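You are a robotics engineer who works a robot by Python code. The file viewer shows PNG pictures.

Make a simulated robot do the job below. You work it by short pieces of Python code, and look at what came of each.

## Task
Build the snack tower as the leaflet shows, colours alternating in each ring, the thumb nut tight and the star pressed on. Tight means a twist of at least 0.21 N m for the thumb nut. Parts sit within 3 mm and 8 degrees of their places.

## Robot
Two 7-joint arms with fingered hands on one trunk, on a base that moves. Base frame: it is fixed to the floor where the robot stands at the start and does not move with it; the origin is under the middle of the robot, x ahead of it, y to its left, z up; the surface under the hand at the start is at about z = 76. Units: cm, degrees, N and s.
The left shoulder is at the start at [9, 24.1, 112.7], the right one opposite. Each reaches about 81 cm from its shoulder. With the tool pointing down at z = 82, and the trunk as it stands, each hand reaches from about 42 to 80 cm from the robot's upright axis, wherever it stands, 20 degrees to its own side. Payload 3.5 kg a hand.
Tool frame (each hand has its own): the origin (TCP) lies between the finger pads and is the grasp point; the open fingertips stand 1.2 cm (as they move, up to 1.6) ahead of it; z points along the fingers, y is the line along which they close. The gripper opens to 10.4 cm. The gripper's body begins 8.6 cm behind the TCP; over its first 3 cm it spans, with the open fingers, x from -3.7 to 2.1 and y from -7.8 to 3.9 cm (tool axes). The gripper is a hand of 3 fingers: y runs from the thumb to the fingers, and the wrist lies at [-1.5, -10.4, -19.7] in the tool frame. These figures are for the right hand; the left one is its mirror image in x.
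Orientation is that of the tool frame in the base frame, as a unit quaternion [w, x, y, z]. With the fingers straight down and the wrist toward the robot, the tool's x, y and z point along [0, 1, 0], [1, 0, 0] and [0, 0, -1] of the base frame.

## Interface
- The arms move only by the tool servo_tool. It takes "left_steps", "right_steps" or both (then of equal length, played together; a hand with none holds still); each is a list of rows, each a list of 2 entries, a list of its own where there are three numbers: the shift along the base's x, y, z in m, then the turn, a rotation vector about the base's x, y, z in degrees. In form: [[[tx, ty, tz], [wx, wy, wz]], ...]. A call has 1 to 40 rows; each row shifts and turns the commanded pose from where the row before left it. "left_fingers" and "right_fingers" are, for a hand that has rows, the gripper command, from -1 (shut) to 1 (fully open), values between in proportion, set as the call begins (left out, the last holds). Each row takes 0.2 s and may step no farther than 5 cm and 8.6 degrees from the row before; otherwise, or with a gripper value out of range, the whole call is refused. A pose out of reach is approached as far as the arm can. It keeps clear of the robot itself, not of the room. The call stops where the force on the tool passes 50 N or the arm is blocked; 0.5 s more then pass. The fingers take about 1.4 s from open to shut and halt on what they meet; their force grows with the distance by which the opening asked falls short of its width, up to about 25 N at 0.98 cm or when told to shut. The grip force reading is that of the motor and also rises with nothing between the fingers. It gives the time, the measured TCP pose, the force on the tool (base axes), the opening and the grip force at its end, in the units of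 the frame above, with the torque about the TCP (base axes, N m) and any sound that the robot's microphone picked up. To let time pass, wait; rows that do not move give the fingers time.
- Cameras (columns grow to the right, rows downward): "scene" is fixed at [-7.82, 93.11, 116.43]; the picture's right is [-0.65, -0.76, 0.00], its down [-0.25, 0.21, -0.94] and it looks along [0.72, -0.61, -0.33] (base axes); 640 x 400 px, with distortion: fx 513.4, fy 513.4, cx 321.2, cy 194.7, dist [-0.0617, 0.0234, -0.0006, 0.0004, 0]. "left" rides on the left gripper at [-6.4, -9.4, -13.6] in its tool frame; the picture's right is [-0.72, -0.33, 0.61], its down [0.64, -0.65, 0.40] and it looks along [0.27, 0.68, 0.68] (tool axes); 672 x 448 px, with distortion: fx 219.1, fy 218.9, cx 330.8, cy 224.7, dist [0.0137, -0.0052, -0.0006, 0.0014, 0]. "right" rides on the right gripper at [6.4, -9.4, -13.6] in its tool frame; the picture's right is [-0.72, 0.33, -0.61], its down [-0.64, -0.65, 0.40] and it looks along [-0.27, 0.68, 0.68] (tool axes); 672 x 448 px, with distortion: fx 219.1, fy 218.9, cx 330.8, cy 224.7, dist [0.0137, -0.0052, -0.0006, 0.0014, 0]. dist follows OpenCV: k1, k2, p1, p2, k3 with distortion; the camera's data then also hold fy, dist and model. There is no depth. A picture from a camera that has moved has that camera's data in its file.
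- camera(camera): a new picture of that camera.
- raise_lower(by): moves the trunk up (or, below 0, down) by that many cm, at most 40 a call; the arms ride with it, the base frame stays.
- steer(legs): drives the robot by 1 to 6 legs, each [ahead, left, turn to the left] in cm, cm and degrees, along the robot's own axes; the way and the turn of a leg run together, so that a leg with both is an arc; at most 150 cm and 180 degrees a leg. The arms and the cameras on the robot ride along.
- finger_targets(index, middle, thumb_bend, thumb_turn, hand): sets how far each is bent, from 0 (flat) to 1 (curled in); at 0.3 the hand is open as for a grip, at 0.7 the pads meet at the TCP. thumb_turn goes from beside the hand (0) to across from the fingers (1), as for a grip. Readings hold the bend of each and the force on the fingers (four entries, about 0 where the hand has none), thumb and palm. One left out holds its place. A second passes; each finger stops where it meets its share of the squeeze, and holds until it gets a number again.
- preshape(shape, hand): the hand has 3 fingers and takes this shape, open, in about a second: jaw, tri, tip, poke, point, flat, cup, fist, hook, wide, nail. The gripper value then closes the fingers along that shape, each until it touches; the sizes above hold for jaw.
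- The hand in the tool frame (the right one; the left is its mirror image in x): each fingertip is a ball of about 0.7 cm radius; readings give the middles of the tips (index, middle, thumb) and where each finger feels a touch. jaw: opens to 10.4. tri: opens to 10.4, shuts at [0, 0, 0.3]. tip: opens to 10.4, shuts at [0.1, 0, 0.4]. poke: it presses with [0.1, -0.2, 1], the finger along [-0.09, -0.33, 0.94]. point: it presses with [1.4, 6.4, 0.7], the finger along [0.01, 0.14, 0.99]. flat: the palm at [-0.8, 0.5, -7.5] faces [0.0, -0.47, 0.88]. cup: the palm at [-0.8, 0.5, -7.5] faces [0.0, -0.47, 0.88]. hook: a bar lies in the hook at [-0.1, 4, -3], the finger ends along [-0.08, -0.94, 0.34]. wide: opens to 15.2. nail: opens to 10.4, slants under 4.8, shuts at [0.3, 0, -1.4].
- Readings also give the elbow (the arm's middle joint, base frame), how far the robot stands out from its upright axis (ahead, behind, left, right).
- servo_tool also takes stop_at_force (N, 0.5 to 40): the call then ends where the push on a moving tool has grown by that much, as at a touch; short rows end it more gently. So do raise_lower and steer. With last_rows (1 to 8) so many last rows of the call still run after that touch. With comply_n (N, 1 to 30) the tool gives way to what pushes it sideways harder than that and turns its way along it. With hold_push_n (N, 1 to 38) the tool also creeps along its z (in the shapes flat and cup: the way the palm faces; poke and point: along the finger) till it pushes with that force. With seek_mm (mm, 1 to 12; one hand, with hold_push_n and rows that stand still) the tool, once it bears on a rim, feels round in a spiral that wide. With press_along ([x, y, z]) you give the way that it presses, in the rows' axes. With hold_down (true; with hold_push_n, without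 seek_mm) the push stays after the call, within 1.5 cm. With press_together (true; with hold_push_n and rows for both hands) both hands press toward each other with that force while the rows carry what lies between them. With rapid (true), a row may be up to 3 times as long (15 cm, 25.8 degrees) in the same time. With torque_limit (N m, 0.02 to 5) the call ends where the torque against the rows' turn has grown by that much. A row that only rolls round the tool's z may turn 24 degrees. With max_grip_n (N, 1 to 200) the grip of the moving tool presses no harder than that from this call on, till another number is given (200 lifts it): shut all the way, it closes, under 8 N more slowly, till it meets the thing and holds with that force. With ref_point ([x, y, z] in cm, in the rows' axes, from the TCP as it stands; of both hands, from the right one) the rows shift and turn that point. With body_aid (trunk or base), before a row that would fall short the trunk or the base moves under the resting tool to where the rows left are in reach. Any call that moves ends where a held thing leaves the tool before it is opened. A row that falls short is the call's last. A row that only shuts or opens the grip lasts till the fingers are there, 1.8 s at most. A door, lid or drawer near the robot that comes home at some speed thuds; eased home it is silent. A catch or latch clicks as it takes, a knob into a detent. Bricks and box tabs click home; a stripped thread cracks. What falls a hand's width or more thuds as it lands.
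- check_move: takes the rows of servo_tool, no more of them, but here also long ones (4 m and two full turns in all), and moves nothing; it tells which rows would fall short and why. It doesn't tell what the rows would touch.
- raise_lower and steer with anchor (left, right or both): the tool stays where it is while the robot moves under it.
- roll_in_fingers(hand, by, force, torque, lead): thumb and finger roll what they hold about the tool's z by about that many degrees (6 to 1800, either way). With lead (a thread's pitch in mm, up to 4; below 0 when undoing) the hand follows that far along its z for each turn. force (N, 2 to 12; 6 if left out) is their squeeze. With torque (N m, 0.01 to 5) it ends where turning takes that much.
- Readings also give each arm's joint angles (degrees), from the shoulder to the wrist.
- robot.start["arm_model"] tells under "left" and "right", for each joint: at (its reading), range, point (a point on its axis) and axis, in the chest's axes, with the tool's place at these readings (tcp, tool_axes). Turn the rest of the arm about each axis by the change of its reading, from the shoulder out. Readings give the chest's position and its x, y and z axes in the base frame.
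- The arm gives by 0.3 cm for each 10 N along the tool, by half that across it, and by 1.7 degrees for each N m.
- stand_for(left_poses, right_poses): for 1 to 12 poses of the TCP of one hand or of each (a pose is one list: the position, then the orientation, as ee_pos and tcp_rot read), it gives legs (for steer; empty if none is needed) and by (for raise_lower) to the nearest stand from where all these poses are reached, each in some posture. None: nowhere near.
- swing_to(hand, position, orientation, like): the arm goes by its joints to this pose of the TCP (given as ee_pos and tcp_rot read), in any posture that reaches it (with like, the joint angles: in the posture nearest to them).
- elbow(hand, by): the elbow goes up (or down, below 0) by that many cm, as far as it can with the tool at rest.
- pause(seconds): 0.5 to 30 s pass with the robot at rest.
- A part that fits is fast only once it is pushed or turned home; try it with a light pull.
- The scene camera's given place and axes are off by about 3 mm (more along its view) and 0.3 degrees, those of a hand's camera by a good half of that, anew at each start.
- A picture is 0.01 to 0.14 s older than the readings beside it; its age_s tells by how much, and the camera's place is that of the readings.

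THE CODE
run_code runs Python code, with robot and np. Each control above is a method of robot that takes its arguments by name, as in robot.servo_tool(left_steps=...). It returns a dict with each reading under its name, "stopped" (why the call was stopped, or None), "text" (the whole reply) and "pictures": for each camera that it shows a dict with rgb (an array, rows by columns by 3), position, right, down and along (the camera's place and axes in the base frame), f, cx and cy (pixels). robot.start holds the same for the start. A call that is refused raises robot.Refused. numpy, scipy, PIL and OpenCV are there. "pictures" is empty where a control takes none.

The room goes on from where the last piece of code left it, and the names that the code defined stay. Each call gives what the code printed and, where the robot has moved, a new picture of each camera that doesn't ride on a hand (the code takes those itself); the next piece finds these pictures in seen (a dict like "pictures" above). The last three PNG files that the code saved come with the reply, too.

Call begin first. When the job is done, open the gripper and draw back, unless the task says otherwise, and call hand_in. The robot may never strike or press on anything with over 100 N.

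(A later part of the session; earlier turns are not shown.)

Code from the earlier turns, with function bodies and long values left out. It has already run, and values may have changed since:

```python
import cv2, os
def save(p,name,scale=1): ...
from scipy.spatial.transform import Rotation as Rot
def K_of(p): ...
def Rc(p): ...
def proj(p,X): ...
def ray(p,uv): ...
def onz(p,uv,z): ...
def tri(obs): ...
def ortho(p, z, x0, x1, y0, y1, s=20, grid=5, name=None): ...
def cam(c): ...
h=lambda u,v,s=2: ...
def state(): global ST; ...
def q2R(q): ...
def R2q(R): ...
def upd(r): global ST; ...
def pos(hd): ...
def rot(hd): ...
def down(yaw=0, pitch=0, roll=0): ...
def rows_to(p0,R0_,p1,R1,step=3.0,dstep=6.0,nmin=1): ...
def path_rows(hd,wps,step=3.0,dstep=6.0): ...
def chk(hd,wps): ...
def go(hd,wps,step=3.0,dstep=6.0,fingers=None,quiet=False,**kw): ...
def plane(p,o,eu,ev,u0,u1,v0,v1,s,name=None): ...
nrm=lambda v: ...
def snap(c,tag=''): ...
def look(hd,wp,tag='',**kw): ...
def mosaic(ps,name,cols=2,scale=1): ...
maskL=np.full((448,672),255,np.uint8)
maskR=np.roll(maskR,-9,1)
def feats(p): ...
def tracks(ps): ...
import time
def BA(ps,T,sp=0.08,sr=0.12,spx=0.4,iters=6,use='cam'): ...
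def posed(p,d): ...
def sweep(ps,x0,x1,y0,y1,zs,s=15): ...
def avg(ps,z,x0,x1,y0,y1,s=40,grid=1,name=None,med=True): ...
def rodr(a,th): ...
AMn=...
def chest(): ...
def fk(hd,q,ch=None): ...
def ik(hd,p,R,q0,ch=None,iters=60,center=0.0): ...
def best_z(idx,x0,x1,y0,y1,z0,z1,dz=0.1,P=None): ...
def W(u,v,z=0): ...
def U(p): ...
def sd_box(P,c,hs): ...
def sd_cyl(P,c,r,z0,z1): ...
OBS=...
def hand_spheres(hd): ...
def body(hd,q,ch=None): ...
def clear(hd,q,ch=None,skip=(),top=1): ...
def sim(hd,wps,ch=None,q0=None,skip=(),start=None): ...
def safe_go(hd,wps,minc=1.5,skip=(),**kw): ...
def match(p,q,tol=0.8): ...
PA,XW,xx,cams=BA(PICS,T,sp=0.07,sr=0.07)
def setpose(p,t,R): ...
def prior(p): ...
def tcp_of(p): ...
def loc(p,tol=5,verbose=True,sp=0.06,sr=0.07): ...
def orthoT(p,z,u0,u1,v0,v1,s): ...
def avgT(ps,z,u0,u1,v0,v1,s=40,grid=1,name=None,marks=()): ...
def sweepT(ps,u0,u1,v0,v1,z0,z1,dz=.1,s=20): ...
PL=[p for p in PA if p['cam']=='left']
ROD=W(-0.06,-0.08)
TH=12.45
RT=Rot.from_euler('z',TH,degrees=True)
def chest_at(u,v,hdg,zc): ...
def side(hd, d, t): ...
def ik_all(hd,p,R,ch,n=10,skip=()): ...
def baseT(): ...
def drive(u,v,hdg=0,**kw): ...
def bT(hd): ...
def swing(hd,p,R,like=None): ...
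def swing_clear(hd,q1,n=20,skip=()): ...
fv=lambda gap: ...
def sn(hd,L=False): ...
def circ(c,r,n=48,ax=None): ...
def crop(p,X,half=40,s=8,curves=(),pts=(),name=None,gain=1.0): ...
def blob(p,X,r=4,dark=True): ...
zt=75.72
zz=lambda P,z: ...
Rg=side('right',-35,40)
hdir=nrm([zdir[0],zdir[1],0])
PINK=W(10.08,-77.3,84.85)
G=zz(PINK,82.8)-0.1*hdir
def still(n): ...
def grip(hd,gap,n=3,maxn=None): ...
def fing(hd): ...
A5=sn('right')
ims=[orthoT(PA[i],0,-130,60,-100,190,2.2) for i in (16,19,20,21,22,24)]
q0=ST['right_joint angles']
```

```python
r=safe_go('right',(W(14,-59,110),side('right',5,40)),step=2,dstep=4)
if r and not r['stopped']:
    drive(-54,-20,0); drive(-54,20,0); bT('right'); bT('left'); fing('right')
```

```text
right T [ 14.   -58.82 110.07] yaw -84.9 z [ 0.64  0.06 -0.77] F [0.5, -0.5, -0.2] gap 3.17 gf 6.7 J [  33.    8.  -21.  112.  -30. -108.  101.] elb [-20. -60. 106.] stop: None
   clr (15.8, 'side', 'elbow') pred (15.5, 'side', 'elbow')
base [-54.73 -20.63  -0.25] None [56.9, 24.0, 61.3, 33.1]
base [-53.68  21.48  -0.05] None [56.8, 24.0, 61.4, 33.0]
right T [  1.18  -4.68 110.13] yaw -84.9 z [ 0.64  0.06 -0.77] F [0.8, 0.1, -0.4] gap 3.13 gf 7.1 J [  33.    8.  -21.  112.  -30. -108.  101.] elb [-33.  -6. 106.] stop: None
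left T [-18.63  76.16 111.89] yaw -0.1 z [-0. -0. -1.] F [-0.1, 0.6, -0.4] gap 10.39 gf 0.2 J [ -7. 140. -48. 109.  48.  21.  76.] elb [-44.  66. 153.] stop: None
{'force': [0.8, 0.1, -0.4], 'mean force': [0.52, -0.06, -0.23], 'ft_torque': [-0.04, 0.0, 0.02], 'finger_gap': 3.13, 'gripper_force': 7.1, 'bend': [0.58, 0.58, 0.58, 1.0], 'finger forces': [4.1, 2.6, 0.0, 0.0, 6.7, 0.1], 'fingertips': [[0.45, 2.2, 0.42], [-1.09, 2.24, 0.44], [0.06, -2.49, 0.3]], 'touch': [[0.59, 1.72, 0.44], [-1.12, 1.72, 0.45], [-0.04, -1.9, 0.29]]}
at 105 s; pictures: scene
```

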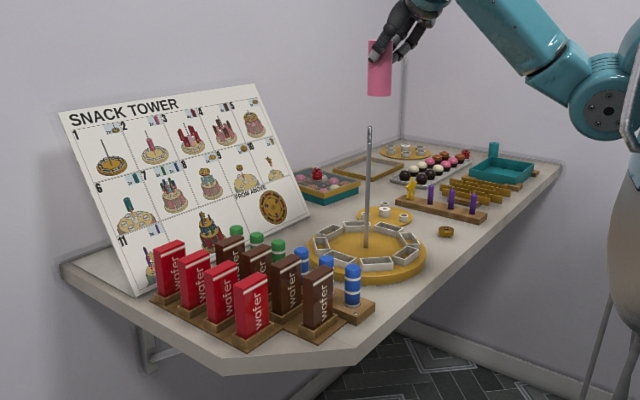

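```python
from scipy.ndimage import map_coordinates
def scene():
    p=snap('scene'); return posed(p,SCORR) if 'SCORR' in globals() else p
def sample(F,uv): return map_coordinates(F,[uv[...,1],uv[...,0]],order=1,mode='nearest')
def find_edge(F,uv,n,rng=3.0,pol=1):
    # pol=1: F falls along n; pol=0: either; pol=2: bright ridge
    s=np.arange(-rng-1,rng+1.01,0.25); prof=sample(F,uv[:,None,:]+s[None,:,None]*n[:,None,:])
    if pol==2: g=2*prof[:,4:-4]-prof[:,:-8]-prof[:,8:]; ss=s[4:-4]
    else:
        g=(prof[:,:-6]-prof[:,6:]); ss=s[3:-3]
        if pol==0: g=np.abs(g)
    k=g.argmax(1); mx=g.max(1); w=np.clip(g-0.6*mx[:,None],0,None)*(np.abs(ss[None]-ss[k][:,None])<=1.3)
    off=(w*ss).sum(1)/(w.sum(1)+1e-9); ok=(k>0)&(k<len(ss)-1)
    return off,mx*ok
def cyl_edges(p,B,ax,r,L,ns=14,nr=36,rims=(0,1),seg=(0.05,0.95),fullrim=False):
    ax=nrm(ax); c=p['position']-B; cp=c-ax*(c@ax); dd=np.linalg.norm(cp); e1=cp/dd; e2=np.cross(ax,e1); a0=np.arccos(min(r/dd,1)); X=[];N=[]
    for sg in (1,-1):
        rd=np.cos(a0)*e1+sg*np.sin(a0)*e2
        for f in np.linspace(seg[0],seg[1],ns): X.append(B+ax*L*f+r*rd); N.append(ax)
    O=[np.cos(a0)*e1+sg*np.sin(a0)*e2 for sg in (1,-1) for _ in range(ns)]
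    for f in rims:
        hgt=(c@ax-L*f); seen=hgt>0 if f==1 else hgt<0
        aa=np.linspace(a0+.1,2*np.pi-a0-.1,nr//2) if seen else np.linspace(-a0+.1,a0-.1,nr//2)
        if seen and fullrim: aa=np.linspace(0,2*np.pi,nr,endpoint=False)
        for a in aa:
            rd=np.cos(a)*e1+np.sin(a)*e2; X.append(B+ax*L*f+r*rd); N.append(np.cross(ax,rd)); O.append(rd)
    return np.array(X),np.array(N),np.array(O)
def fit(model,x0,sig,views,rngs=(4,2.5,1.5,1.5),spx=0.3,show=False):
    # views: (picture, feature image, min strength, polarity); model(p,x)->points,tangents,outward
    x=np.array(x0,float); x0=x.copy(); sig=np.array(sig,float)
    for rng in rngs:
        data=[]
        for vw in views:
            p,F,thr,pol=vw[:4]; mdl=vw[4] if len(vw)>4 else model
            X,Tn,O=mdl(p,x); uv=proj(p,X); t=proj(p,X+.01*Tn)-uv; t/=np.linalg.norm(t,axis=1,keepdims=True)+1e-12; n=np.c_[t[:,1],-t[:,0]]
            n*=np.sign(((proj(p,X+.01*O)-uv)*n).sum(1))[:,None]
            off,st=find_edge(F,uv,n,rng,pol); H,Wd=F.shape
            ok=(st>thr)&(uv[:,0]>4)&(uv[:,0]<Wd-5)&(uv[:,1]>4)&(uv[:,1]<H-5)
            if 'mask' in p: ok&=sample(p['mask'].astype(float),uv)>200
            data.append((p,mdl,uv+off[:,None]*n,n,ok))
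        def res(x): return np.concatenate([(((proj(p,mdl(p,x)[0])-e)*n).sum(1))[ok] for p,mdl,e,n,ok in data])
        for it in range(4):
            r=res(x); J=np.stack([(res(x+1e-3*np.eye(len(x))[k])-r)/1e-3 for k in range(len(x))],1)
            w=1/(1+(r/max(0.25*rng,0.45))**2)**2/spx**2; H=J.T@(J*w[:,None])+np.diag(1/sig**2)
            x-=np.linalg.solve(H,J.T@(w*r)+(x-x0)/sig**2)
    r=res(x); fit.data=data; fit.sd=np.sqrt(np.diag(np.linalg.inv(H))); fit.info=([int(d[4].sum()) for d in data],round(float(np.median(np.abs(r))),2))
    return x
def gray(p): return p['rgb'].astype(float).mean(2)
def pocket_pts(k,z=79.07,a=2.45,b=1.12,n=6):
    X=[];Tn=[];O=[]
    for (c,t,o,l) in [((b,0),(0,1),(1,0),a),((-b,0),(0,1),(-1,0),a),((0,a),(1,0),(0,1),b),((0,-a),(1,0),(0,-1),b)]:
        for f in np.linspace(-.7,.7,n if l>2 else 3): X.append([7.78+c[0]+t[0]*l*f,c[1]+t[1]*l*f,z]); Tn.append([*t,0]); O.append([*o,0])
    R=Rot.from_euler('z',45*k,degrees=True); return R.apply(X),R.apply(Tn),R.apply(O)
def base_model(p,x,ks=range(8)):
    R=Rot.from_euler('z',TH+x[3],degrees=True); A=[pocket_pts(k,79.07,x[5] if len(x)>5 else 2.45,x[4] if len(x)>5 else 1.12) for k in ks]
    return R.apply(np.vstack([a[0] for a in A]))+W(x[0],x[1],x[2]),R.apply(np.vstack([a[1] for a in A])),R.apply(np.vstack([a[2] for a in A]))
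blue=lambda p:cv2.GaussianBlur(p['rgb'][...,2].astype(np.float32),(0,0),0.5).astype(float)
for p in PA: p['mask']=maskL if p['cam']=='left' else maskR
xb=fit(base_model,[0,0,0,0,1.12,2.45],[1,1,1,3,1,1],[(p,blue(p),15,2) for p in PL],rngs=(2,1.5)); print('base',xb.round(3),fit.info)
S1=snap('scene'); S1l=loc(S1,sp=.3,sr=.3,tol=6)
ROD0=ROD.copy()
mosaic([crop(q,W(0,0,88),80,4,[circ(W(0,0,99.5),.4),circ(W(0,0,77.9),.4)],pts=base_model(None,xb)[0][::2]) for q in (S1,S1l)],'a.png')
```

```text
base [-0.01 -0.02  0.05  0.04  1.1   2.4 ] ([0, 51, 95, 140, 144, 143, 118, 117, 139, 141, 141, 140, 81, 122, 141, 140, 144, 144, 94], 0.14)
loc n 559 med 0.35 corr [-0.02  0.06  0.27 -0.33  0.03 -0.19]
at 105 s; pictures: a.png
```

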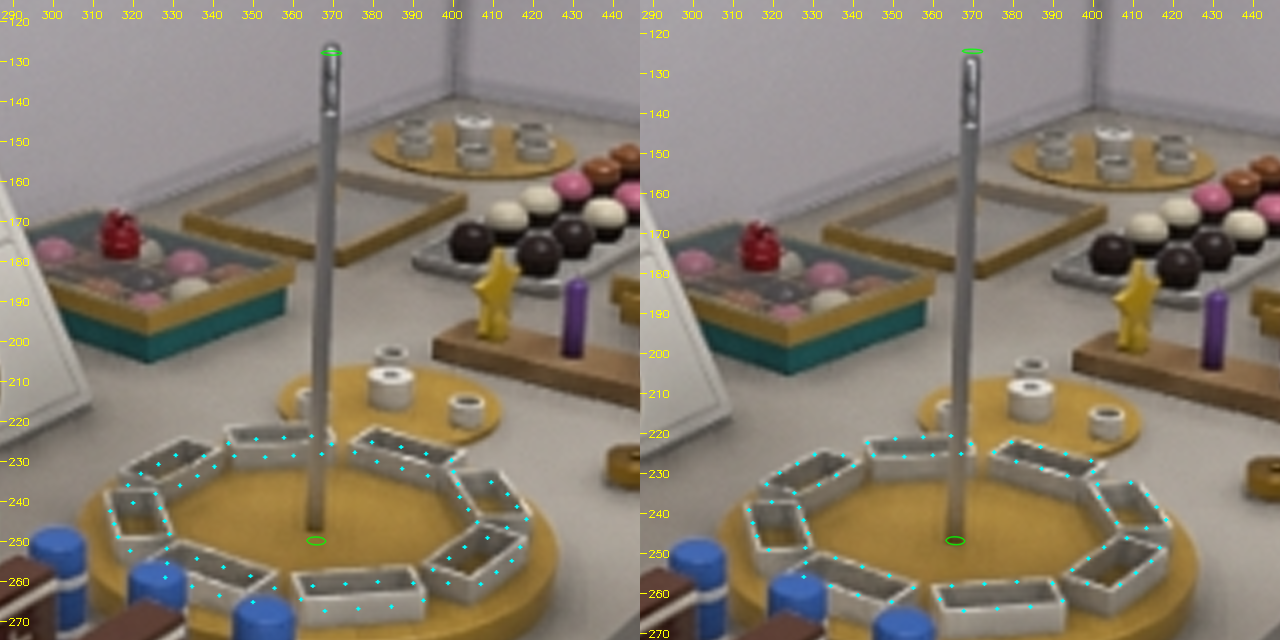

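```python
SCORR=np.array([-0.02,0.06,0.27,-0.33,0.03,-0.19]); S1=posed(S1,SCORR)
def rod_model(p,x,z0=79.5,z1=96):
    ax=RT.apply([x[2]/57.3,x[3]/57.3,1]); return cyl_edges(p,W(x[0],x[1],88)+ax*(z0-88),ax,x[4],z1-z0,ns=25,rims=())
sat=lambda p:(p['rgb'][...,0].astype(float)-p['rgb'][...,2])
def rodF(p): return -(0.5*gray(p)+sat(p))
xr=fit(rod_model,[0,0,0,0,.38],[1,1,3,3,.2],[(p,rodF(p),8,1) for p in PL+[S1]],rngs=(2,1.5,1.5)); print('rod',xr.round(3),fit.info,fit.sd)
def cylm(r=None,L=None,**kw):
    def m(p,x):
        return cyl_edges(p,W(*x[:3]),RT.apply([x[3]/57.3,x[4]/57.3,1]),x[5],x[6],**kw)
    return m
def cyl_curves(x):
    ax=nrm(RT.apply([x[3]/57.3,x[4]/57.3,1])); B=W(*x[:3]); return [circ(B,x[5],ax=ax),circ(B+ax*x[6],x[5],ax=ax)]
pinkF=lambda p:p['rgb'][...,0].astype(float)-p['rgb'][...,1]
safe_go('right',(W(0,0,108),None),step=1.5,minc=0)
B1=sn('right',True); S2=scene(); t,R=tcp_of(B1); print(U(t),U(pos('right')))
x0=np.r_[U(t)+[0,0,-6.75],0,0,2.0,9.0]
xp=fit(cylm(),x0,[1,1,1,5,5,.2,.5],[(B1,pinkF(B1),12,1),(S2,pinkF(S2),12,1)]); print(xp,fit.info,fit.sd)
rodc=[circ(W(0,0,99.35),.38)]
mosaic([crop(q,W(0,0,103),hh,s,cyl_curves(xp)+rodc,gain=g) for q,hh,s,g in ((B1,66,5,1.4),(S2,55,6,1))],'a.png')
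```

```text
rod [-0.   -0.02 -0.05  0.01  0.38] ([0, 0, 25, 40, 39, 46, 43, 47, 36, 38, 43, 42, 12, 33, 37, 43, 36, 50, 42, 43], 0.13) [0.   0.   0.03 0.04 0.  ]
right T [ -0.05   0.11 108.02] yaw -84.9 z [ 0.64  0.06 -0.76] F [0.6, -0.2, 0.5] gap 3.13 gf 7.2 J [  31.    3.  -26.  110.  -36. -108.  105.] elb [-33.  -3. 106.] stop: None
   clr (8.9, 'rod', 'f1') pred (9.0, 'rod', 'f1')
loc n 324 med 0.37 corr [-0.06 -0.05  0.02  0.06  0.02  0.07]
[  0.08   0.02 108.06] [ -0.06   0.08 108.  ]
[  0.09   0.21 101.64   0.78  -0.51   1.99   8.77] ([40, 50], 0.17) [0.01 0.01 0.01 0.14 0.19 0.01 0.02]
at 107 s; pictures: scene, a.png
```

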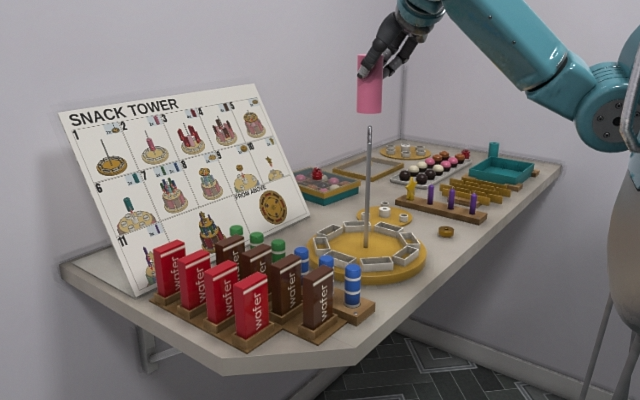

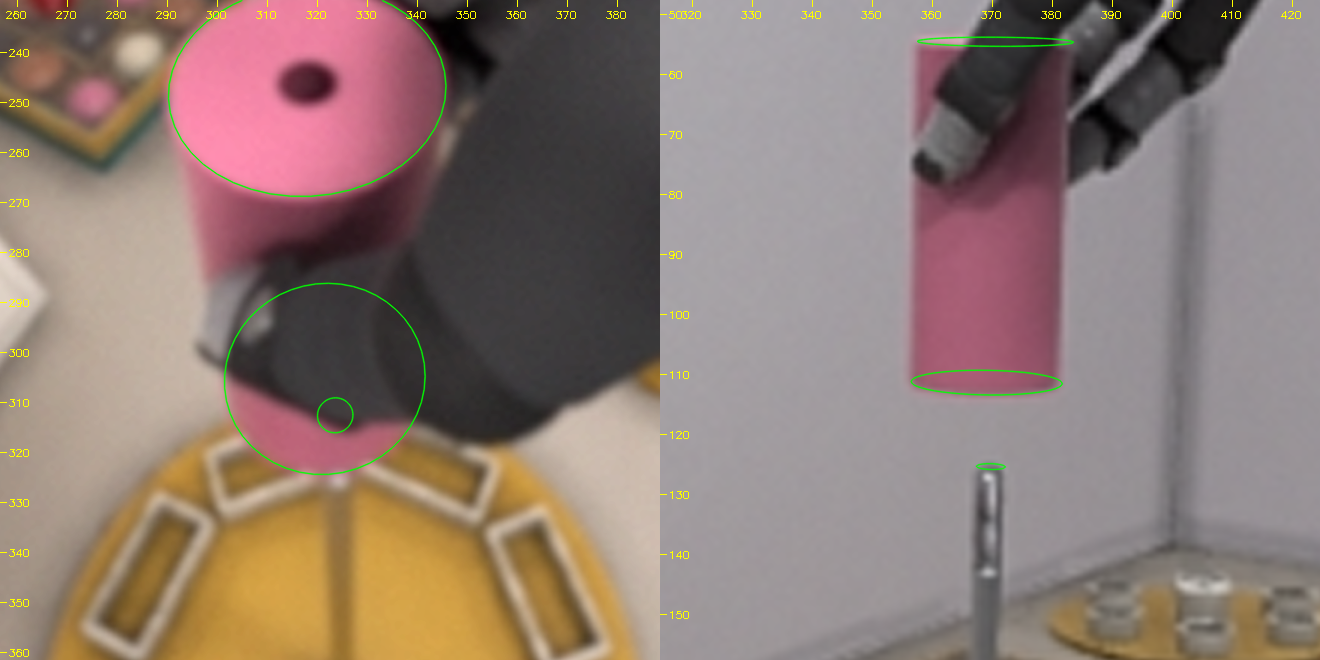

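```python
def rel(hd,dT,rvT=(0,0,0),about=None,n=None,step=1.0,**kw):
    d=RT.apply(dT); w=RT.apply(rvT)
    if about is not None:
        a=pos(hd)-about; d=d+Rot.from_rotvec(w,degrees=True).apply(a)-a
    n=n or int(max(1,np.ceil(np.linalg.norm(d)/step),np.ceil(np.linalg.norm(w)/4)))
    rows=[[list(map(float,d/n/100)),list(map(float,w/n))]]*n+still(kw.pop('tail',0))
    r=upd(robot.servo_tool(**{hd+'_steps':rows},**kw)); return r
def meanF(hd,t=0.6):
    upd(robot.pause(seconds=t)); return RT.inv().apply(ST[hd+'_mean force'])
rel('right',[-xp[0],-0.02-xp[1],100.0-xp[2]],[xp[4],-xp[3],0],about=W(*xp[:3]),step=.5); bT('right')
def meas_pink(x0,L=8.7):
    global B1,S2
    B1=sn('right',True); S2=scene(); t,R=tcp_of(B1); print('tcp',U(t),U(pos('right')))
    x=fit(cylm(),x0,[1,1,1,5,5,.02,.1],[(B1,pinkF(B1),12,1),(S2,pinkF(S2),12,1)]); print(x,fit.info)
    mosaic([crop(q,W(x[0],x[1],x[2]+3),hh,s,cyl_curves(x)+rodc,gain=g) for q,hh,s,g in ((B1,66,5,1.4),(S2,55,6,1))],'a.png'); return x
xp=meas_pink([0,0,100,0,0,2,8.7])
```

```text
right T [ -0.34  -0.24 106.33] yaw -84.9 z [ 0.65  0.06 -0.76] F [-0.1, -0.4, -0.2] gap 3.13 gf 7.0 J [  28.    4.  -27.  110.  -37. -105.  107.] elb [-35.  -4. 105.] stop: None
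loc n 336 med 0.36 corr [-0.12  0.07  0.05  0.03 -0.01  0.  ]
tcp [ -0.19  -0.15 106.26] [ -0.33  -0.23 106.29]
[-0.06 -0.01 99.83 -0.33 -0.    1.99  8.8 ] ([39, 49], 0.2)
at 109 s; pictures: scene, a.png
```

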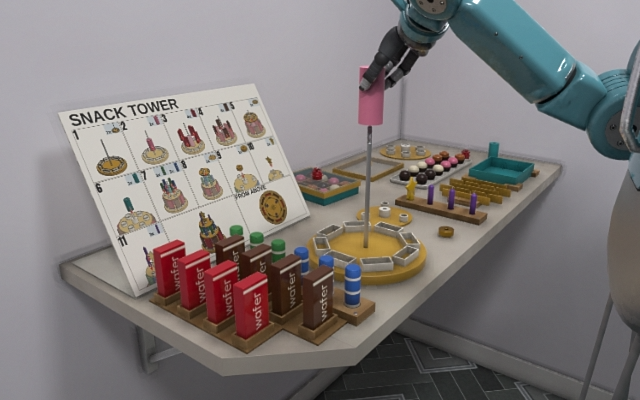

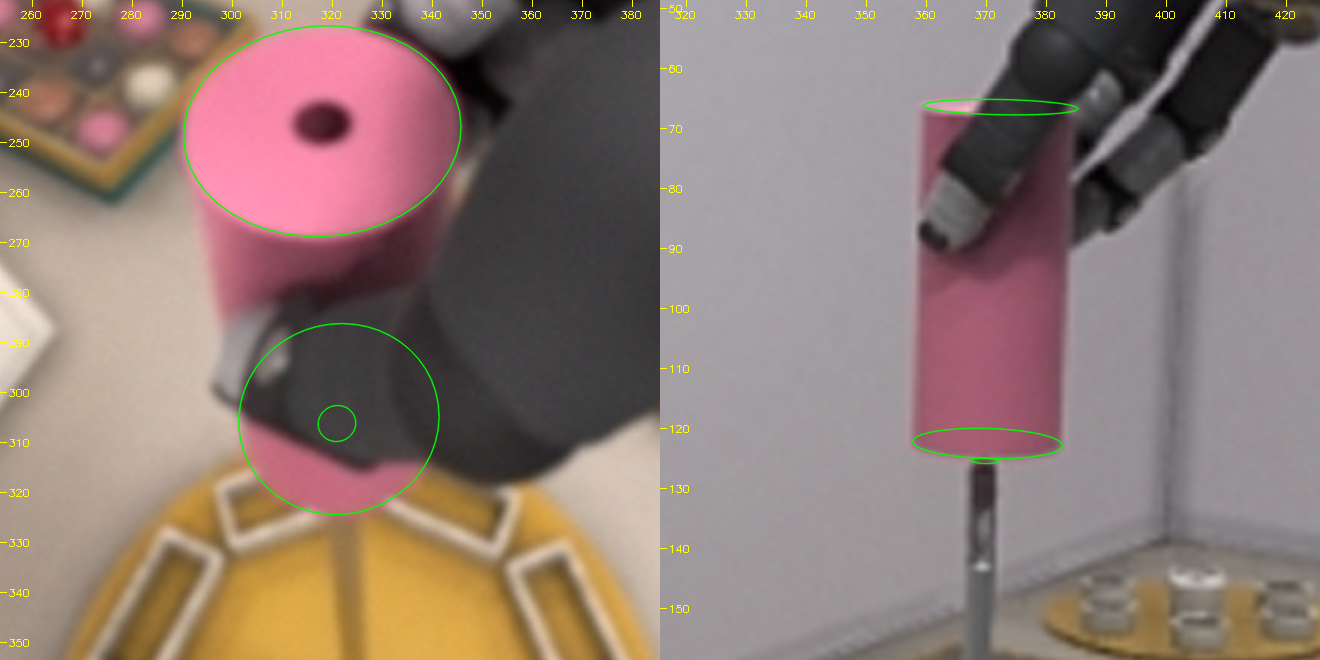

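```python
F0=meanF('right',1.0); print(F0)
rel('right',[.05,0,-0.15],n=1,tail=1)
r=rel('right',[0,0,-1.6],step=.1,stop_at_force=2.5); bT('right'); print(meanF('right')-F0); fing('right')
```

```text
[-0.17 -0.08 -0.16]
right T [ -0.23  -0.04 104.43] yaw -84.9 z [ 0.65  0.06 -0.76] F [0.7, -0.8, -0.3] gap 3.13 gf 6.7 J [  26.    5.  -28.  108.  -36. -103.  110.] elb [-36.  -4. 104.] stop: None
[-0.14 -0.02 -0.4 ]
{'force': [-0.6, 0.1, -0.8], 'mean force': [-0.28, -0.17, -0.56], 'ft_torque': [-0.02, 0.01, -0.01], 'finger_gap': 3.13, 'gripper_force': 6.9, 'bend': [0.58, 0.58, 0.58, 1.0], 'finger forces': [4.1, 2.6, 0.0, 0.0, 6.6, 0.1], 'fingertips': [[0.45, 2.2, 0.42], [-1.09, 2.24, 0.44], [0.06, -2.49, 0.3]], 'touch': [[0.61, 1.72, 0.49], [-1.11, 1.62, 0.39], [-0.03, -1.91, 0.35]]}
at 114 s; pictures: scene
```

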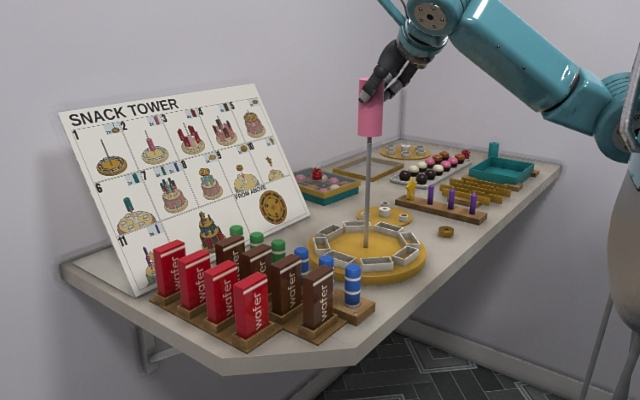

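```python
def slide(hd,zend,seg=3.0,F0=np.zeros(3),stop=5,step=.4):
    while pos(hd)[2]>zend+.2:
        dz=min(seg,pos(hd)[2]-zend); r=rel(hd,[0,0,-dz],step=step,stop_at_force=stop); F=meanF(hd)-F0
        print(U(pos(hd)),F,ST[hd+'_ft_torque'],r['stopped'],clear(hd,ST[hd+'_joint angles'],skip=('rod',)))
        if r['stopped']: return r
        f=np.hypot(F[0],F[1])
        if f>0.9: rel(hd,np.r_[F[:2]/f*min(0.035*f,.12),0],n=1,tail=1)
    return r
r=slide('right',85.3,F0=F0)
B1=sn('right'); save(B1,'a.png',1.6); fing('right')
```

```text
[ -0.29  -0.1  101.71] [ 0.21 -0.1  -0.37] [0.01, -0.01, 0.01] None (21.6, 'low', 'f1')
[-0.15  0.04 98.87] [-0.16 -1.22  0.03] [-0.06, -0.01, -0.01] None (18.9, 'low', 'f1')
[-0.4  -0.09 95.62] [ 0.41 -0.29 -0.48] [-0.03, 0.02, 0.01] None (15.8, 'low', 'f1')
[-0.17 -0.23 92.72] [ 0.38  0.02 -0.19] [-0.01, -0.02, -0.01] None (12.9, 'low', 'f1')
[-0.24 -0.24 89.85] [ 0.13  0.27 -0.08] [-0.01, 0.0, 0.0] None (10.2, 'low', 'f1')
[-0.25 -0.12 86.86] [ 0.31 -0.69 -0.35] [-0.01, 0.03, -0.03] None (7.6, 'low', 'f1')
[-0.23 -0.28 85.33] [1.48 1.29 0.44] [0.01, -0.02, 0.01] None (6.0, 'low', 'f1')
{'force': [-0.7, -0.3, 0.5], 'mean force': [-0.03, 0.29, -0.19], 'ft_torque': [-0.01, -0.03, -0.01], 'finger_gap': 3.03, 'gripper_force': 6.8, 'bend': [0.58, 0.58, 0.57, 1.0], 'finger forces': [3.7, 2.4, 0.1, 0.0, 6.1, 0.0], 'fingertips': [[0.44, 2.15, 0.36], [-1.2, 2.2, 0.43], [-0.1, -2.5, 0.23]], 'touch': [[0.44, 1.74, 0.39], [-1.13, 1.65, 0.46], [-0.11, -2.05, 0.35]]}
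at 133 s; pictures: scene, a.png
```

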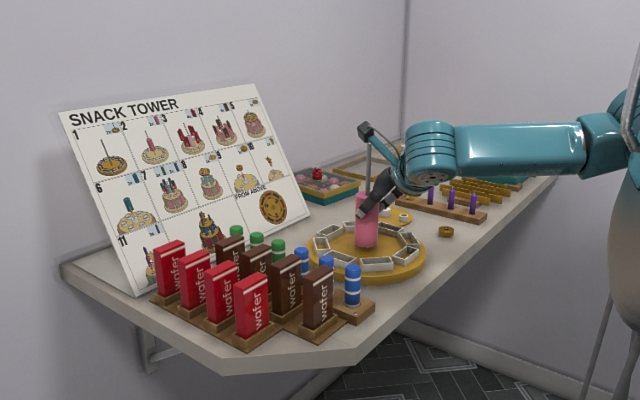

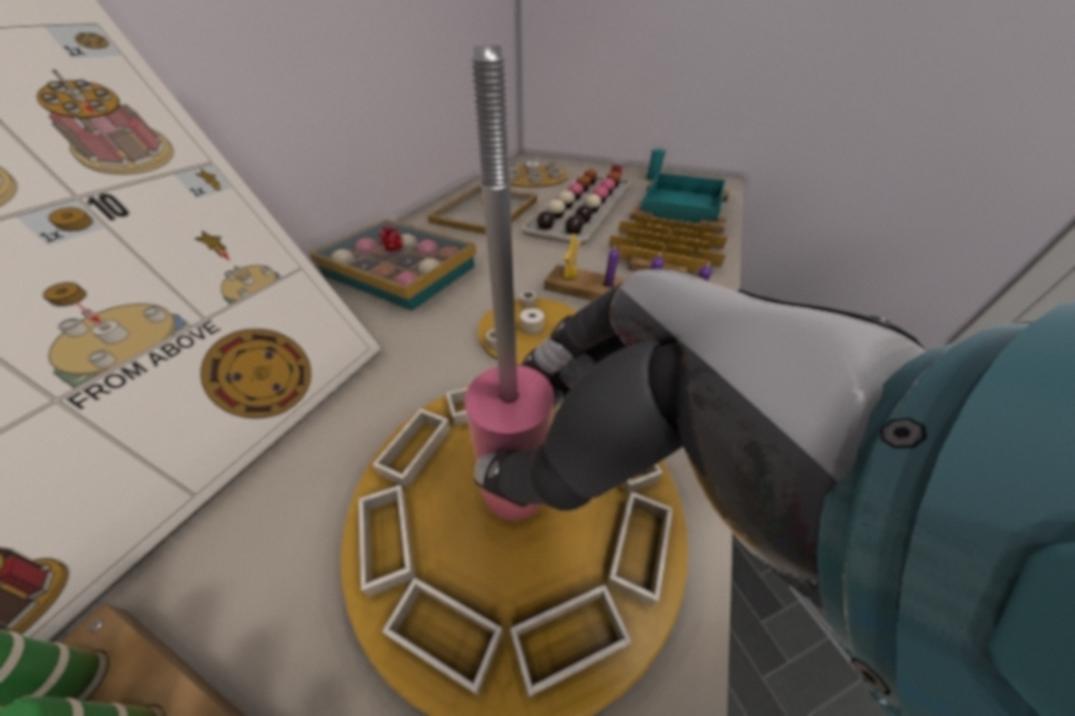

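```python
r=rel('right',[0,0,-1.5],step=.1,stop_at_force=2.5); bT('right'); print(meanF('right')-F0)
grip('right',6.2,n=4); fing('right')
zd=rot('right').apply([0,0,1])
go('right',(pos('right')-9*zd,None),step=1.5,stop_at_force=5)
safe_go('right',(W(-7,-4,104),None))
S2=scene(); x=fit(cylm(),[0,0,77.9,0,0,2,8.7],[.1,.1,.3,1,1,.02,.3],[(S2,pinkF(S2),12,1)]); print(x)
crop(S2,W(0,0,85),70,6,cyl_curves(x),pts=base_model(None,xb)[0][::2],name='a.png');
```

```text
right T [-0.19 -0.13 84.34] yaw -84.9 z [ 0.65  0.06 -0.76] F [-0.1, -0.5, 1.1] gap 3.03 gf 6.9 J [ 21.   8. -38.  76. -36. -77. 141.] elb [-38.  -5. 103.] stop: stopped in row 12 (right hand): the force on the tool changed by as much as was asked; the commanded pose now lies on the row's line, as far along as the tool got
[-0.04  0.08  1.65]
{'force': [0.9, 0.0, -0.4], 'mean force': [0.04, 0.01, 0.16], 'ft_torque': [-0.03, 0.02, 0.01], 'finger_gap': 6.38, 'gripper_force': 0.0, 'bend': [0.46, 0.46, 0.45, 0.99], 'finger forces': [0.0, 0.1, 0.0, 0.0, 0.1, 0.0], 'fingertips': [[0.63, 3.78, 0.44], [-1.09, 3.76, 0.44], [0.05, -3.92, 0.26]], 'touch': [[0.45, 1.71, 0.41], [-1.2, 1.6, 0.38], [-0.08, -2.0, 0.34]]}
right T [-6.12 -0.74 91.2 ] yaw -84.9 z [ 0.65  0.06 -0.76] F [-1.1, -0.6, 0.4] gap 6.41 gf 0.0 J [ 12.  14. -37. 103. -36. -92. 132.] elb [-43.  -8. 102.] stop: None
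right T [ -7.12  -4.14 104.07] yaw -84.8 z [ 0.65  0.06 -0.76] F [0.7, -0.5, 0.0] gap 6.41 gf 0.1 J [  15.   13.  -26.  126.  -34. -106.  109.] elb [-41.  -9. 103.] stop: None
   clr (9.9, 'rod', 'th1') pred (6.6, 'rod', 'th1')
[ 0.06  0.01 77.93  0.04  0.22  1.97  8.73]
at 144 s; pictures: scene, a.png
```

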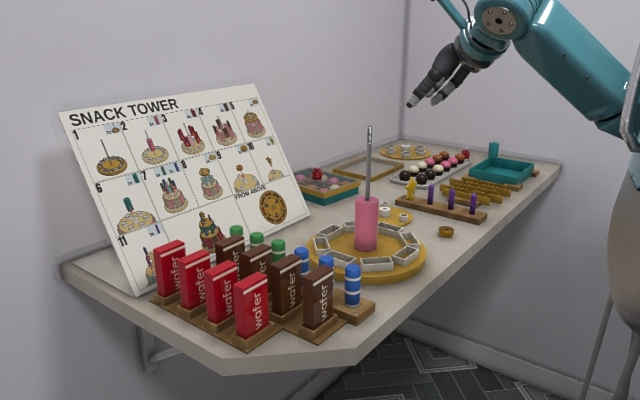

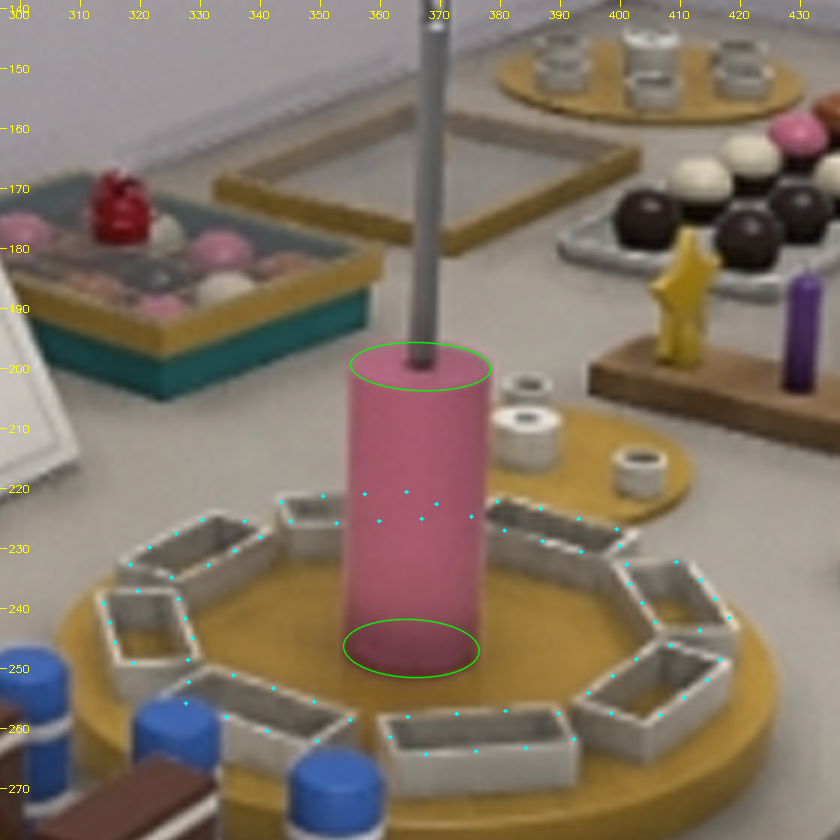

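```python
OBS['pink']=lambda P:sd_cyl(P,[0,0],2,76,86.7)
def box_R(x): return RT*Rot.from_rotvec([-x[4],x[3],0],degrees=True)*Rot.from_euler('z',x[5],degrees=True)
def box_edges(p,B,R,dims,mode='sil',n=8,skip_top=False,seg=(.12,.88)):
    a,b,hh=dims; Rm=R.as_matrix(); c=Rm.T@(p['position']-B); lo=np.array([-a/2,-b/2,0]); hi=np.array([a/2,b/2,hh])
    vis=lambda ax,s:(c[ax]>hi[ax]) if s else (c[ax]<lo[ax])
    X=[];Tn=[];O=[]
    for ax in range(3):
        i,j=[k for k in range(3) if k!=ax]
        for si in (0,1):
            for sj in (0,1):
                if 'visfix' in p: v1,v2=p['visfix'][i][si],p['visfix'][j][sj]
                else: v1,v2=vis(i,si),vis(j,sj)
                top=(j==2 and sj==1)
                if mode=='sil' and v1==v2: continue
                if mode=='top' and not top: continue
                if skip_top and top: continue
                for f in np.linspace(seg[0],seg[1],n*2 if ax==2 else n if ax==1 else n//2):
                    P=np.zeros(3); P[ax]=lo[ax]+f*(hi[ax]-lo[ax]); P[i]=hi[i] if si else lo[i]; P[j]=hi[j] if sj else lo[j]
                    o=np.zeros(3); o[i]=2*si-1; o[j]=0 if mode=='top' else 2*sj-1
                    X.append(P);Tn.append(np.eye(3)[ax]);O.append(o)
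    return B+np.array(X)@Rm.T,np.array(Tn)@Rm.T,np.array(O)@Rm.T
def visfix(p,B,R,dims):
    a,b,hh=dims; c=R.inv().apply(p['position']-B); lo=np.array([-a/2,-b/2,0]); hi=np.array([a/2,b/2,hh])
    return {**p,'visfix':[[c[k]<lo[k],c[k]>hi[k]] for k in range(3)]}
def box_curves(B,R,dims):
    a,b,hh=dims; q=np.array([[-1,-1],[1,-1],[1,1],[-1,1],[-1,-1]])*[a/2,b/2]
    lo=B+R.apply(np.c_[q,np.zeros(5)]); hi=B+R.apply(np.c_[q,np.full(5,hh)])
    return [lo,hi]+[np.array([lo[k],hi[k]]) for k in range(4)]
redF=lambda p:p['rgb'][...,0].astype(float)-p['rgb'][...,1]
def topm(p,x): return box_edges(p,W(x[0],x[1],x[2]-8),box_R([0,0,0,0,0,x[3]]),(x[4],x[5],8),'top')
for u0 in (-1.4,4.15,9.7,15.2):
    x=fit(topm,[u0+.06,29.55,84.1,0,1.8,4.4],[1,1,1,3,.3,.3],[(p,redF(p),20,1) for p in PL],rngs=(2,1.5,1.5)); print('red',x.round(2),fit.info[1],sum(fit.info[0]))
def rollm(p,x): 
    X,Tn,O=cyl_edges(p,W(x[0],x[1],x[2]-5),np.array([0,0,1.]),x[3],5,ns=6,rims=(1,),seg=(.85,.97)); return X,Tn,O
grnF=lambda p:p['rgb'][...,1].astype(float)-p['rgb'][...,0]
bluF=lambda p:p['rgb'][...,2].astype(float)-p['rgb'][...,0]
ROLLS=[]
for u0 in (-8.4,-3.9,.6,5.1,9.6,14.1):
    F=bluF if u0<2 else grnF
    x=fit(rollm,[u0+.06,16.45,82.8,1.05],[1,1,1,.3],[(p,F(p),15,1) for p in PL+[S1]],rngs=(2,1.5,1.5)); print('roll',x.round(2),fit.info[1],sum(fit.info[0])); ROLLS.append(x)
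def pk(k,z=0,r=7.78): return W(r*np.cos(np.radians(45*k)),r*np.sin(np.radians(45*k))-0.02,z)
def trace(hd,ch,q0,wps,center=.4):
    q=np.array(q0,float); out=[]; p,y=wps[0]; worst=(99,); emax=0; mar=99
    q,e=ik(hd,p,down(TH+y),q,ch,center=center); out.append(q.round(0))
    for p1,y1 in wps[1:]:
        n=int(max(np.linalg.norm(p1-p)/4,abs(y1-y)/12))+1
        for i in range(1,n+1):
            q,e=ik(hd,p+(p1-p)*i/n,down(TH+y+(y1-y)*i/n),q,ch,center=center,iters=30); emax=max(emax,e); worst=min(worst,clear(hd,q,ch,skip=('wafers','rolls','pink')))
        p,y=p1,y1
    m=AMn[hd]; return out[0],q.round(0),round(emax,2),worst
for st in [(-42,26,0,131),(-40,26,0,140),(-40,20,15,138)]:
    ch=chest_at(*st); print(st)
    for k,yw,u0 in [(0,180,4.15),(7,135,4.15),(6,90,-1.4),(4,0,15.2)]:
        print(' ',k,trace('right',ch,[70,10,-75,75,50,-85,70],[(W(u0,29.5,82.7),0),(W(u0,29.5,95),0),(W(u0,29.5,110),yw/2),(pk(k,110),yw),(pk(k,84.5),yw)]))
```

```text
red [-1.43 29.41 84.67  0.49  1.77  4.37] 0.15 301
red [ 4.08 29.41 84.65  0.42  1.75  4.37] 0.12 271
red [ 9.57 29.4  84.67  0.49  1.76  4.35] 0.13 251
red [15.05 29.39 84.66  0.44  1.76  4.35] 0.1 218
roll [-8.24 16.43 83.12  1.06] 0.12 438
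roll [-3.65 16.44 83.16  1.06] 0.09 466
roll [ 0.96 16.43 83.15  1.06] 0.09 460
roll [ 5.57 16.43 83.16  1.04] 0.09 460
roll [10.17 16.41 83.14  1.04] 0.1 400
roll [14.76 16.41 83.17  1.02] 0.09 393
(-42, 26, 0, 131)
  0 (array([ 40.,   2., -74.,  74.,   0., -72.,  73.]), array([  68.,    9.,  -89.,   19.,   90.,  -96., -170.]), np.float64(2.55), (0.2, 'rod', 'f2'))
  7 (array([ 40.,   2., -74.,  74.,   0., -72.,  73.]), array([  60.,   20.,  -50.,   19.,   76.,  -98., -144.]), np.float64(1.27), (1.5, 'rod', 'f2'))
  6 (array([ 33.,   5., -74.,  86.,  -5., -79.,  75.]), array([ 32.,  46., -38.,  67.,  93., -75., -94.]), np.float64(0.0), (2.3, 'rod', 'f2'))
  4 (array([ 54., -13., -71.,  32.,  12., -49.,  63.]), array([  4.,  56., -47., 122.,   2., -59.,  67.]), np.float64(3.21), (2.3, 'rod', 'f2'))
(-40, 26, 0, 140)
  0 (array([ 32.,  -7., -71.,  46.,  -9., -52.,  77.]), array([  57.,    8.,  -92.,   17.,   90.,  -82., -170.]), np.float64(5.72), (-1.8, 'rod', 'f2'))
  7 (array([ 32.,  -7., -71.,  46.,  -9., -52.,  77.]), array([  49.,   19.,  -47.,   21.,   72.,  -88., -146.]), np.float64(5.12), (0.2, 'rod', 'f2'))
  6 (array([ 25.,  -2., -72.,  62., -14., -60.,  78.]), array([  32.,   30.,  -30.,   35.,   84.,  -74., -114.]), np.float64(0.0), (2.3, 'rod', 'f2'))
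  4 (array([  52.,  -14., -114.,   22.,   31.,  -33.,   89.]), array([ -3.,  44., -45., 102.,  -6., -45.,  64.]), np.float64(3.32), (2.3, 'rod', 'f2'))
(-40, 20, 15, 138)
  0 (array([ 32.,   1., -69.,  59.,  -8., -66.,  85.]), array([  52.,   17.,  -62.,   19.,   71.,  -95., -165.]), np.float64(2.3), (1.0, 'rod', 'f2'))
  7 (array([ 32.,   1., -69.,  59.,  -8., -66.,  85.]), array([  40.,   33.,  -46.,   32.,   86.,  -87., -137.]), np.float64(0.0), (2.3, 'rod', 'f2'))
  6 (array([ 25.,   2., -70.,  70., -14., -73.,  87.]), array([  1.,  48., -19.,  74.,  91., -62., -93.]), np.float64(0.0), (2.3, 'rod', 'f2'))
  4 (array([ 48., -10., -78.,  22.,  10., -42.,  81.]), array([-15.,  48., -43., 114., -18., -59.,  84.]), np.float64(6.99), (2.2, 'rod', 'f1'))
at 144 s; pictures: none, as the robot has not moved
```

```python
for uv in [(583,135),(585,60),(585,270),(573,360)]:
    d=RT.inv().apply(ray(S1,uv)); o=U(S1['position']); a=np.array([-40.58,-33.0]); t=((a-o[:2])@d[:2])/(d[:2]@d[:2]); P=o+t*d; print(uv,P,np.linalg.norm(P[:2]-a))
def margin(hd,q): m=AMn[hd]; return float(np.min(np.minimum(q-m['rng'][:,0],m['rng'][:,1]-q)))
def best_stand(hd,poses,q0,us=(-48,-43,-38),vs=range(-20,41,8),hs=(0,),zs=(131,),top=4):
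    out=[]
    for u in us:
      for v in vs:
        for hh in hs:
          for zc in zs:
            ch=chest_at(u,v,hh,zc); q=q0; mm=99; qs=[]
            for p,R in poses:
                q,e=ik(hd,p,R,q,ch,iters=40,center=.5); mm=min(mm,margin(hd,q) if e<.1 else -e); qs.append(q.round(0))
                if mm<0: break
            out.append((round(mm,1),(u,v,hh,zc),qs))
    out.sort(key=lambda o:-o[0])
    for o in out[:top]: print('   ',o)
t0=time.time()
print('k0');best_stand('right',[(pk(0,97),down(TH+180)),(pk(0,85),down(TH+180))],[50,20,-60,40,80,-90,-150],us=(-42,-38),vs=(5,13,21,29),hs=(0,15,30))
print('k7');best_stand('right',[(pk(7,97),down(TH+135)),(pk(7,85),down(TH+135))],[50,20,-60,40,80,-90,-120],us=(-42,-38),vs=(5,13,21,29),hs=(0,15,30))
print('rack');best_stand('right',[(W(15,29.4,83),down(TH)),(W(15,29.4,97),down(TH)),(W(-7,22.5,97),down(TH))],[40,2,-74,74,0,-72,73],us=(-48,-42,-38),vs=(21,29,37),hs=(0,15,30))
print(time.time()-t0)
```

```text
(583, 135) [-26.37 -30.65  96.09] 14.40153946118845
(585, 60) [-24.79 -30.12 109.25] 16.052973745073952
(585, 270) [-30.8  -31.83  69.69] 9.849259462770624
(573, 360) [-32.   -32.07  48.9 ] 8.630355835786787
k0
    (16.3, (-38, 5, 30, 131), [array([  63.,   50.,  -72.,   89.,  105.,  -99., -113.]), array([  51.,   41.,  -71.,   71.,   95.,  -91., -125.])])
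    (15.7, (-38, 29, 30, 131), [array([  33.,   83.,  -50.,   94.,  105.,  -99., -142.]), array([  29.,   69.,  -56.,   77.,   96.,  -90., -150.])])
    (15.4, (-38, 13, 30, 131), [array([  56.,   62.,  -67.,   95.,  105., -100., -119.]), array([  46.,   52.,  -69.,   78.,   95.,  -91., -131.])])
    (14.6, (-38, 21, 30, 131), [array([  46.,   73.,  -59.,   97.,  104., -100., -129.]), array([  39.,   62.,  -64.,   80.,   96.,  -90., -139.])])
k7
    (37.5, (-38, 13, 30, 131), [array([ 14.,  85., -34., 106., 117., -70., -99.]), array([   9.,   66.,  -33.,   90.,  103.,  -71., -106.])])
    (36.4, (-38, 5, 30, 131), [array([ 29.,  70., -40., 108., 106., -76., -82.]), array([ 22.,  58., -43.,  91.,  97., -71., -95.])])
    (34.4, (-42, 13, 30, 131), [array([ 22.,  77., -33.,  96., 113., -81., -99.]), array([  18.,   61.,  -35.,   79.,  102.,  -78., -110.])])
    (34.4, (-42, 21, 30, 131), [array([  15.,   89.,  -38.,   91.,  125.,  -77., -116.]), array([   8.,   66.,  -27.,   73.,  106.,  -81., -122.])])
rack
    (16.6, (-48, 37, 0, 131), [array([ 57.,  -5., -60.,  25.,  19., -39.,  44.]), array([ 63.,  10., -62.,  63.,  26., -68.,  49.]), array([ 41.,  41., -63., 127.,  18., -90.,  69.])])
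    (10.9, (-48, 29, 15, 131), [array([ 49.,  10., -56.,  51.,  10., -55.,  61.]), array([ 57.,  20., -57.,  76.,  21., -78.,  60.]), array([  34.,   39.,  -59.,  133.,   10., -104.,   79.])])
    (10.3, (-38, 21, 15, 131), [array([ 40.,   5., -59.,  66.,  -1., -70.,  72.]), array([ 52.,  11., -60.,  88.,  11., -93.,  70.]), array([  -6.,   -6.,  -45.,  134.,  -42., -102.,   37.])])
    (8.8, (-42, 29, 0, 131), [array([ 50.,  -5., -64.,  45.,   8., -54.,  60.]), array([ 60.,   5., -67.,  73.,  20., -77.,  61.]), array([  37.,   25.,  -69.,  131.,    5., -106.,   73.])])
2.350522756576538
at 144 s; pictures: none, as the robot has not moved
```

```python
r=safe_go('right',(W(-4,2,108),down(TH+0)),fingers=fv(3.4))
if r and not r['stopped']:
    drive(-43,27,10); bT('right'); bT('left')
```

```text
right T [ -3.64   2.14 108.1 ] yaw 0.1 z [ 0. -0. -1.] F [-0.1, -0.2, 0.1] gap 3.34 gf 0.0 J [  42.   27.  -30.  116.   25. -102.   38.] elb [-30. -16. 112.] stop: None
   clr (9.5, 'rod', 'f1') pred (9.0, 'rod', 'f1')
base [-43.05  26.63   9.85] None [56.1, 24.0, 61.4, 43.7]
right T [  9.34  16.58 107.95] yaw 10.0 z [ 0.  0. -1.] F [-0.7, -0.6, -0.5] gap 3.34 gf 0.1 J [  42.   27.  -30.  116.   25. -102.   38.] elb [-14.  -6. 111.] stop: None
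left T [-18.22  86.73 111.94] yaw 9.8 z [ 0. -0. -1.] F [0.0, -0.2, 0.1] gap 10.39 gf 0.1 J [ -7. 140. -48. 109.  48.  21.  76.] elb [-41.  72. 153.] stop: None
at 150 s; pictures: scene
```

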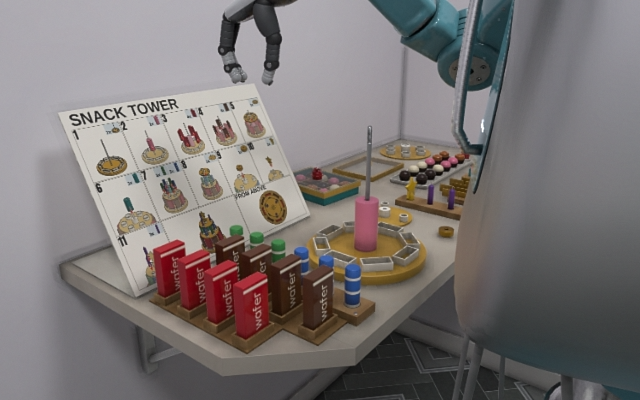

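```python
def mv(hd,wps,minc=1.5,skip=(),chunk=4,step=3.0,dstep=8.0,fingers=None,quiet=False,**kw):
    if isinstance(wps,tuple): wps=[wps]
    c=chk(hd,wps).split('\n')[0]
    if not c.startswith('every'): print('NOT MOVED',c); return False
    rows=path_rows(hd,wps,step,dstep); worst=(99,)
    for i in range(0,len(rows),chunk):
        rr=rows[i:i+chunk]; p,R=pos(hd),rot(hd); w=[]
        for t,o in rr: p=p+np.array(t)*100; R=Rot.from_rotvec(o,degrees=True)*R; w.append((p,R))
        s=sim(hd,w,skip=skip); worst=min(worst,s[0])
        if s[0][0]<minc: print('HALT',i,s); bT(hd); return False
        a={hd+'_steps':rr}
        if fingers is not None: a[hd+'_fingers']=fingers
        r=upd(robot.servo_tool(**a,**kw))
        if r['stopped']: bT(hd); return False
    if not quiet: bT(hd); print('   worst',worst)
    return True
r=upd(robot.elbow(hand='right',by=12)); bT('right')
REDS=[(-1.43,29.41),(4.08,29.41),(9.57,29.40),(15.05,29.39)]
ok=mv('right',(W(*REDS[0],89),down(TH+0.4)))
C1=sn('right',True); t,R=tcp_of(C1); print(U(t))
DW=(1.78,4.38,8.5)
crop(C1,W(*REDS[0],84),70,6,box_curves(W(*REDS[0],76.17),box_R([0,0,0,0,0,.4]),DW),gain=1.3,name='a.png'); save(C1,'b.png',1.5)
```

```text
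right T [  9.52  16.61 108.05] yaw 10.0 z [ 0.  0. -1.] F [0.0, 0.8, 0.9] gap 3.34 gf 0.3 J [ 71.  47. -70. 116.  44. -83.  64.] elb [-10. -12. 124.] stop: None
right T [-1.12 29.32 88.82] yaw 0.6 z [-0. -0. -1.] F [-0.7, 0.3, -0.3] gap 3.34 gf 0.0 J [ 51.  20. -88. 103.  12. -90.  94.] elb [-12.   0. 112.] stop: None
   worst (5.5, 'wafers', 'f1')
loc n 135 med 0.38 corr [ 0.01 -0.02  0.05 -0.   -0.04  0.01]
[-1.12 29.39 88.77]
at 156 s; pictures: scene, a.png, b.png
```

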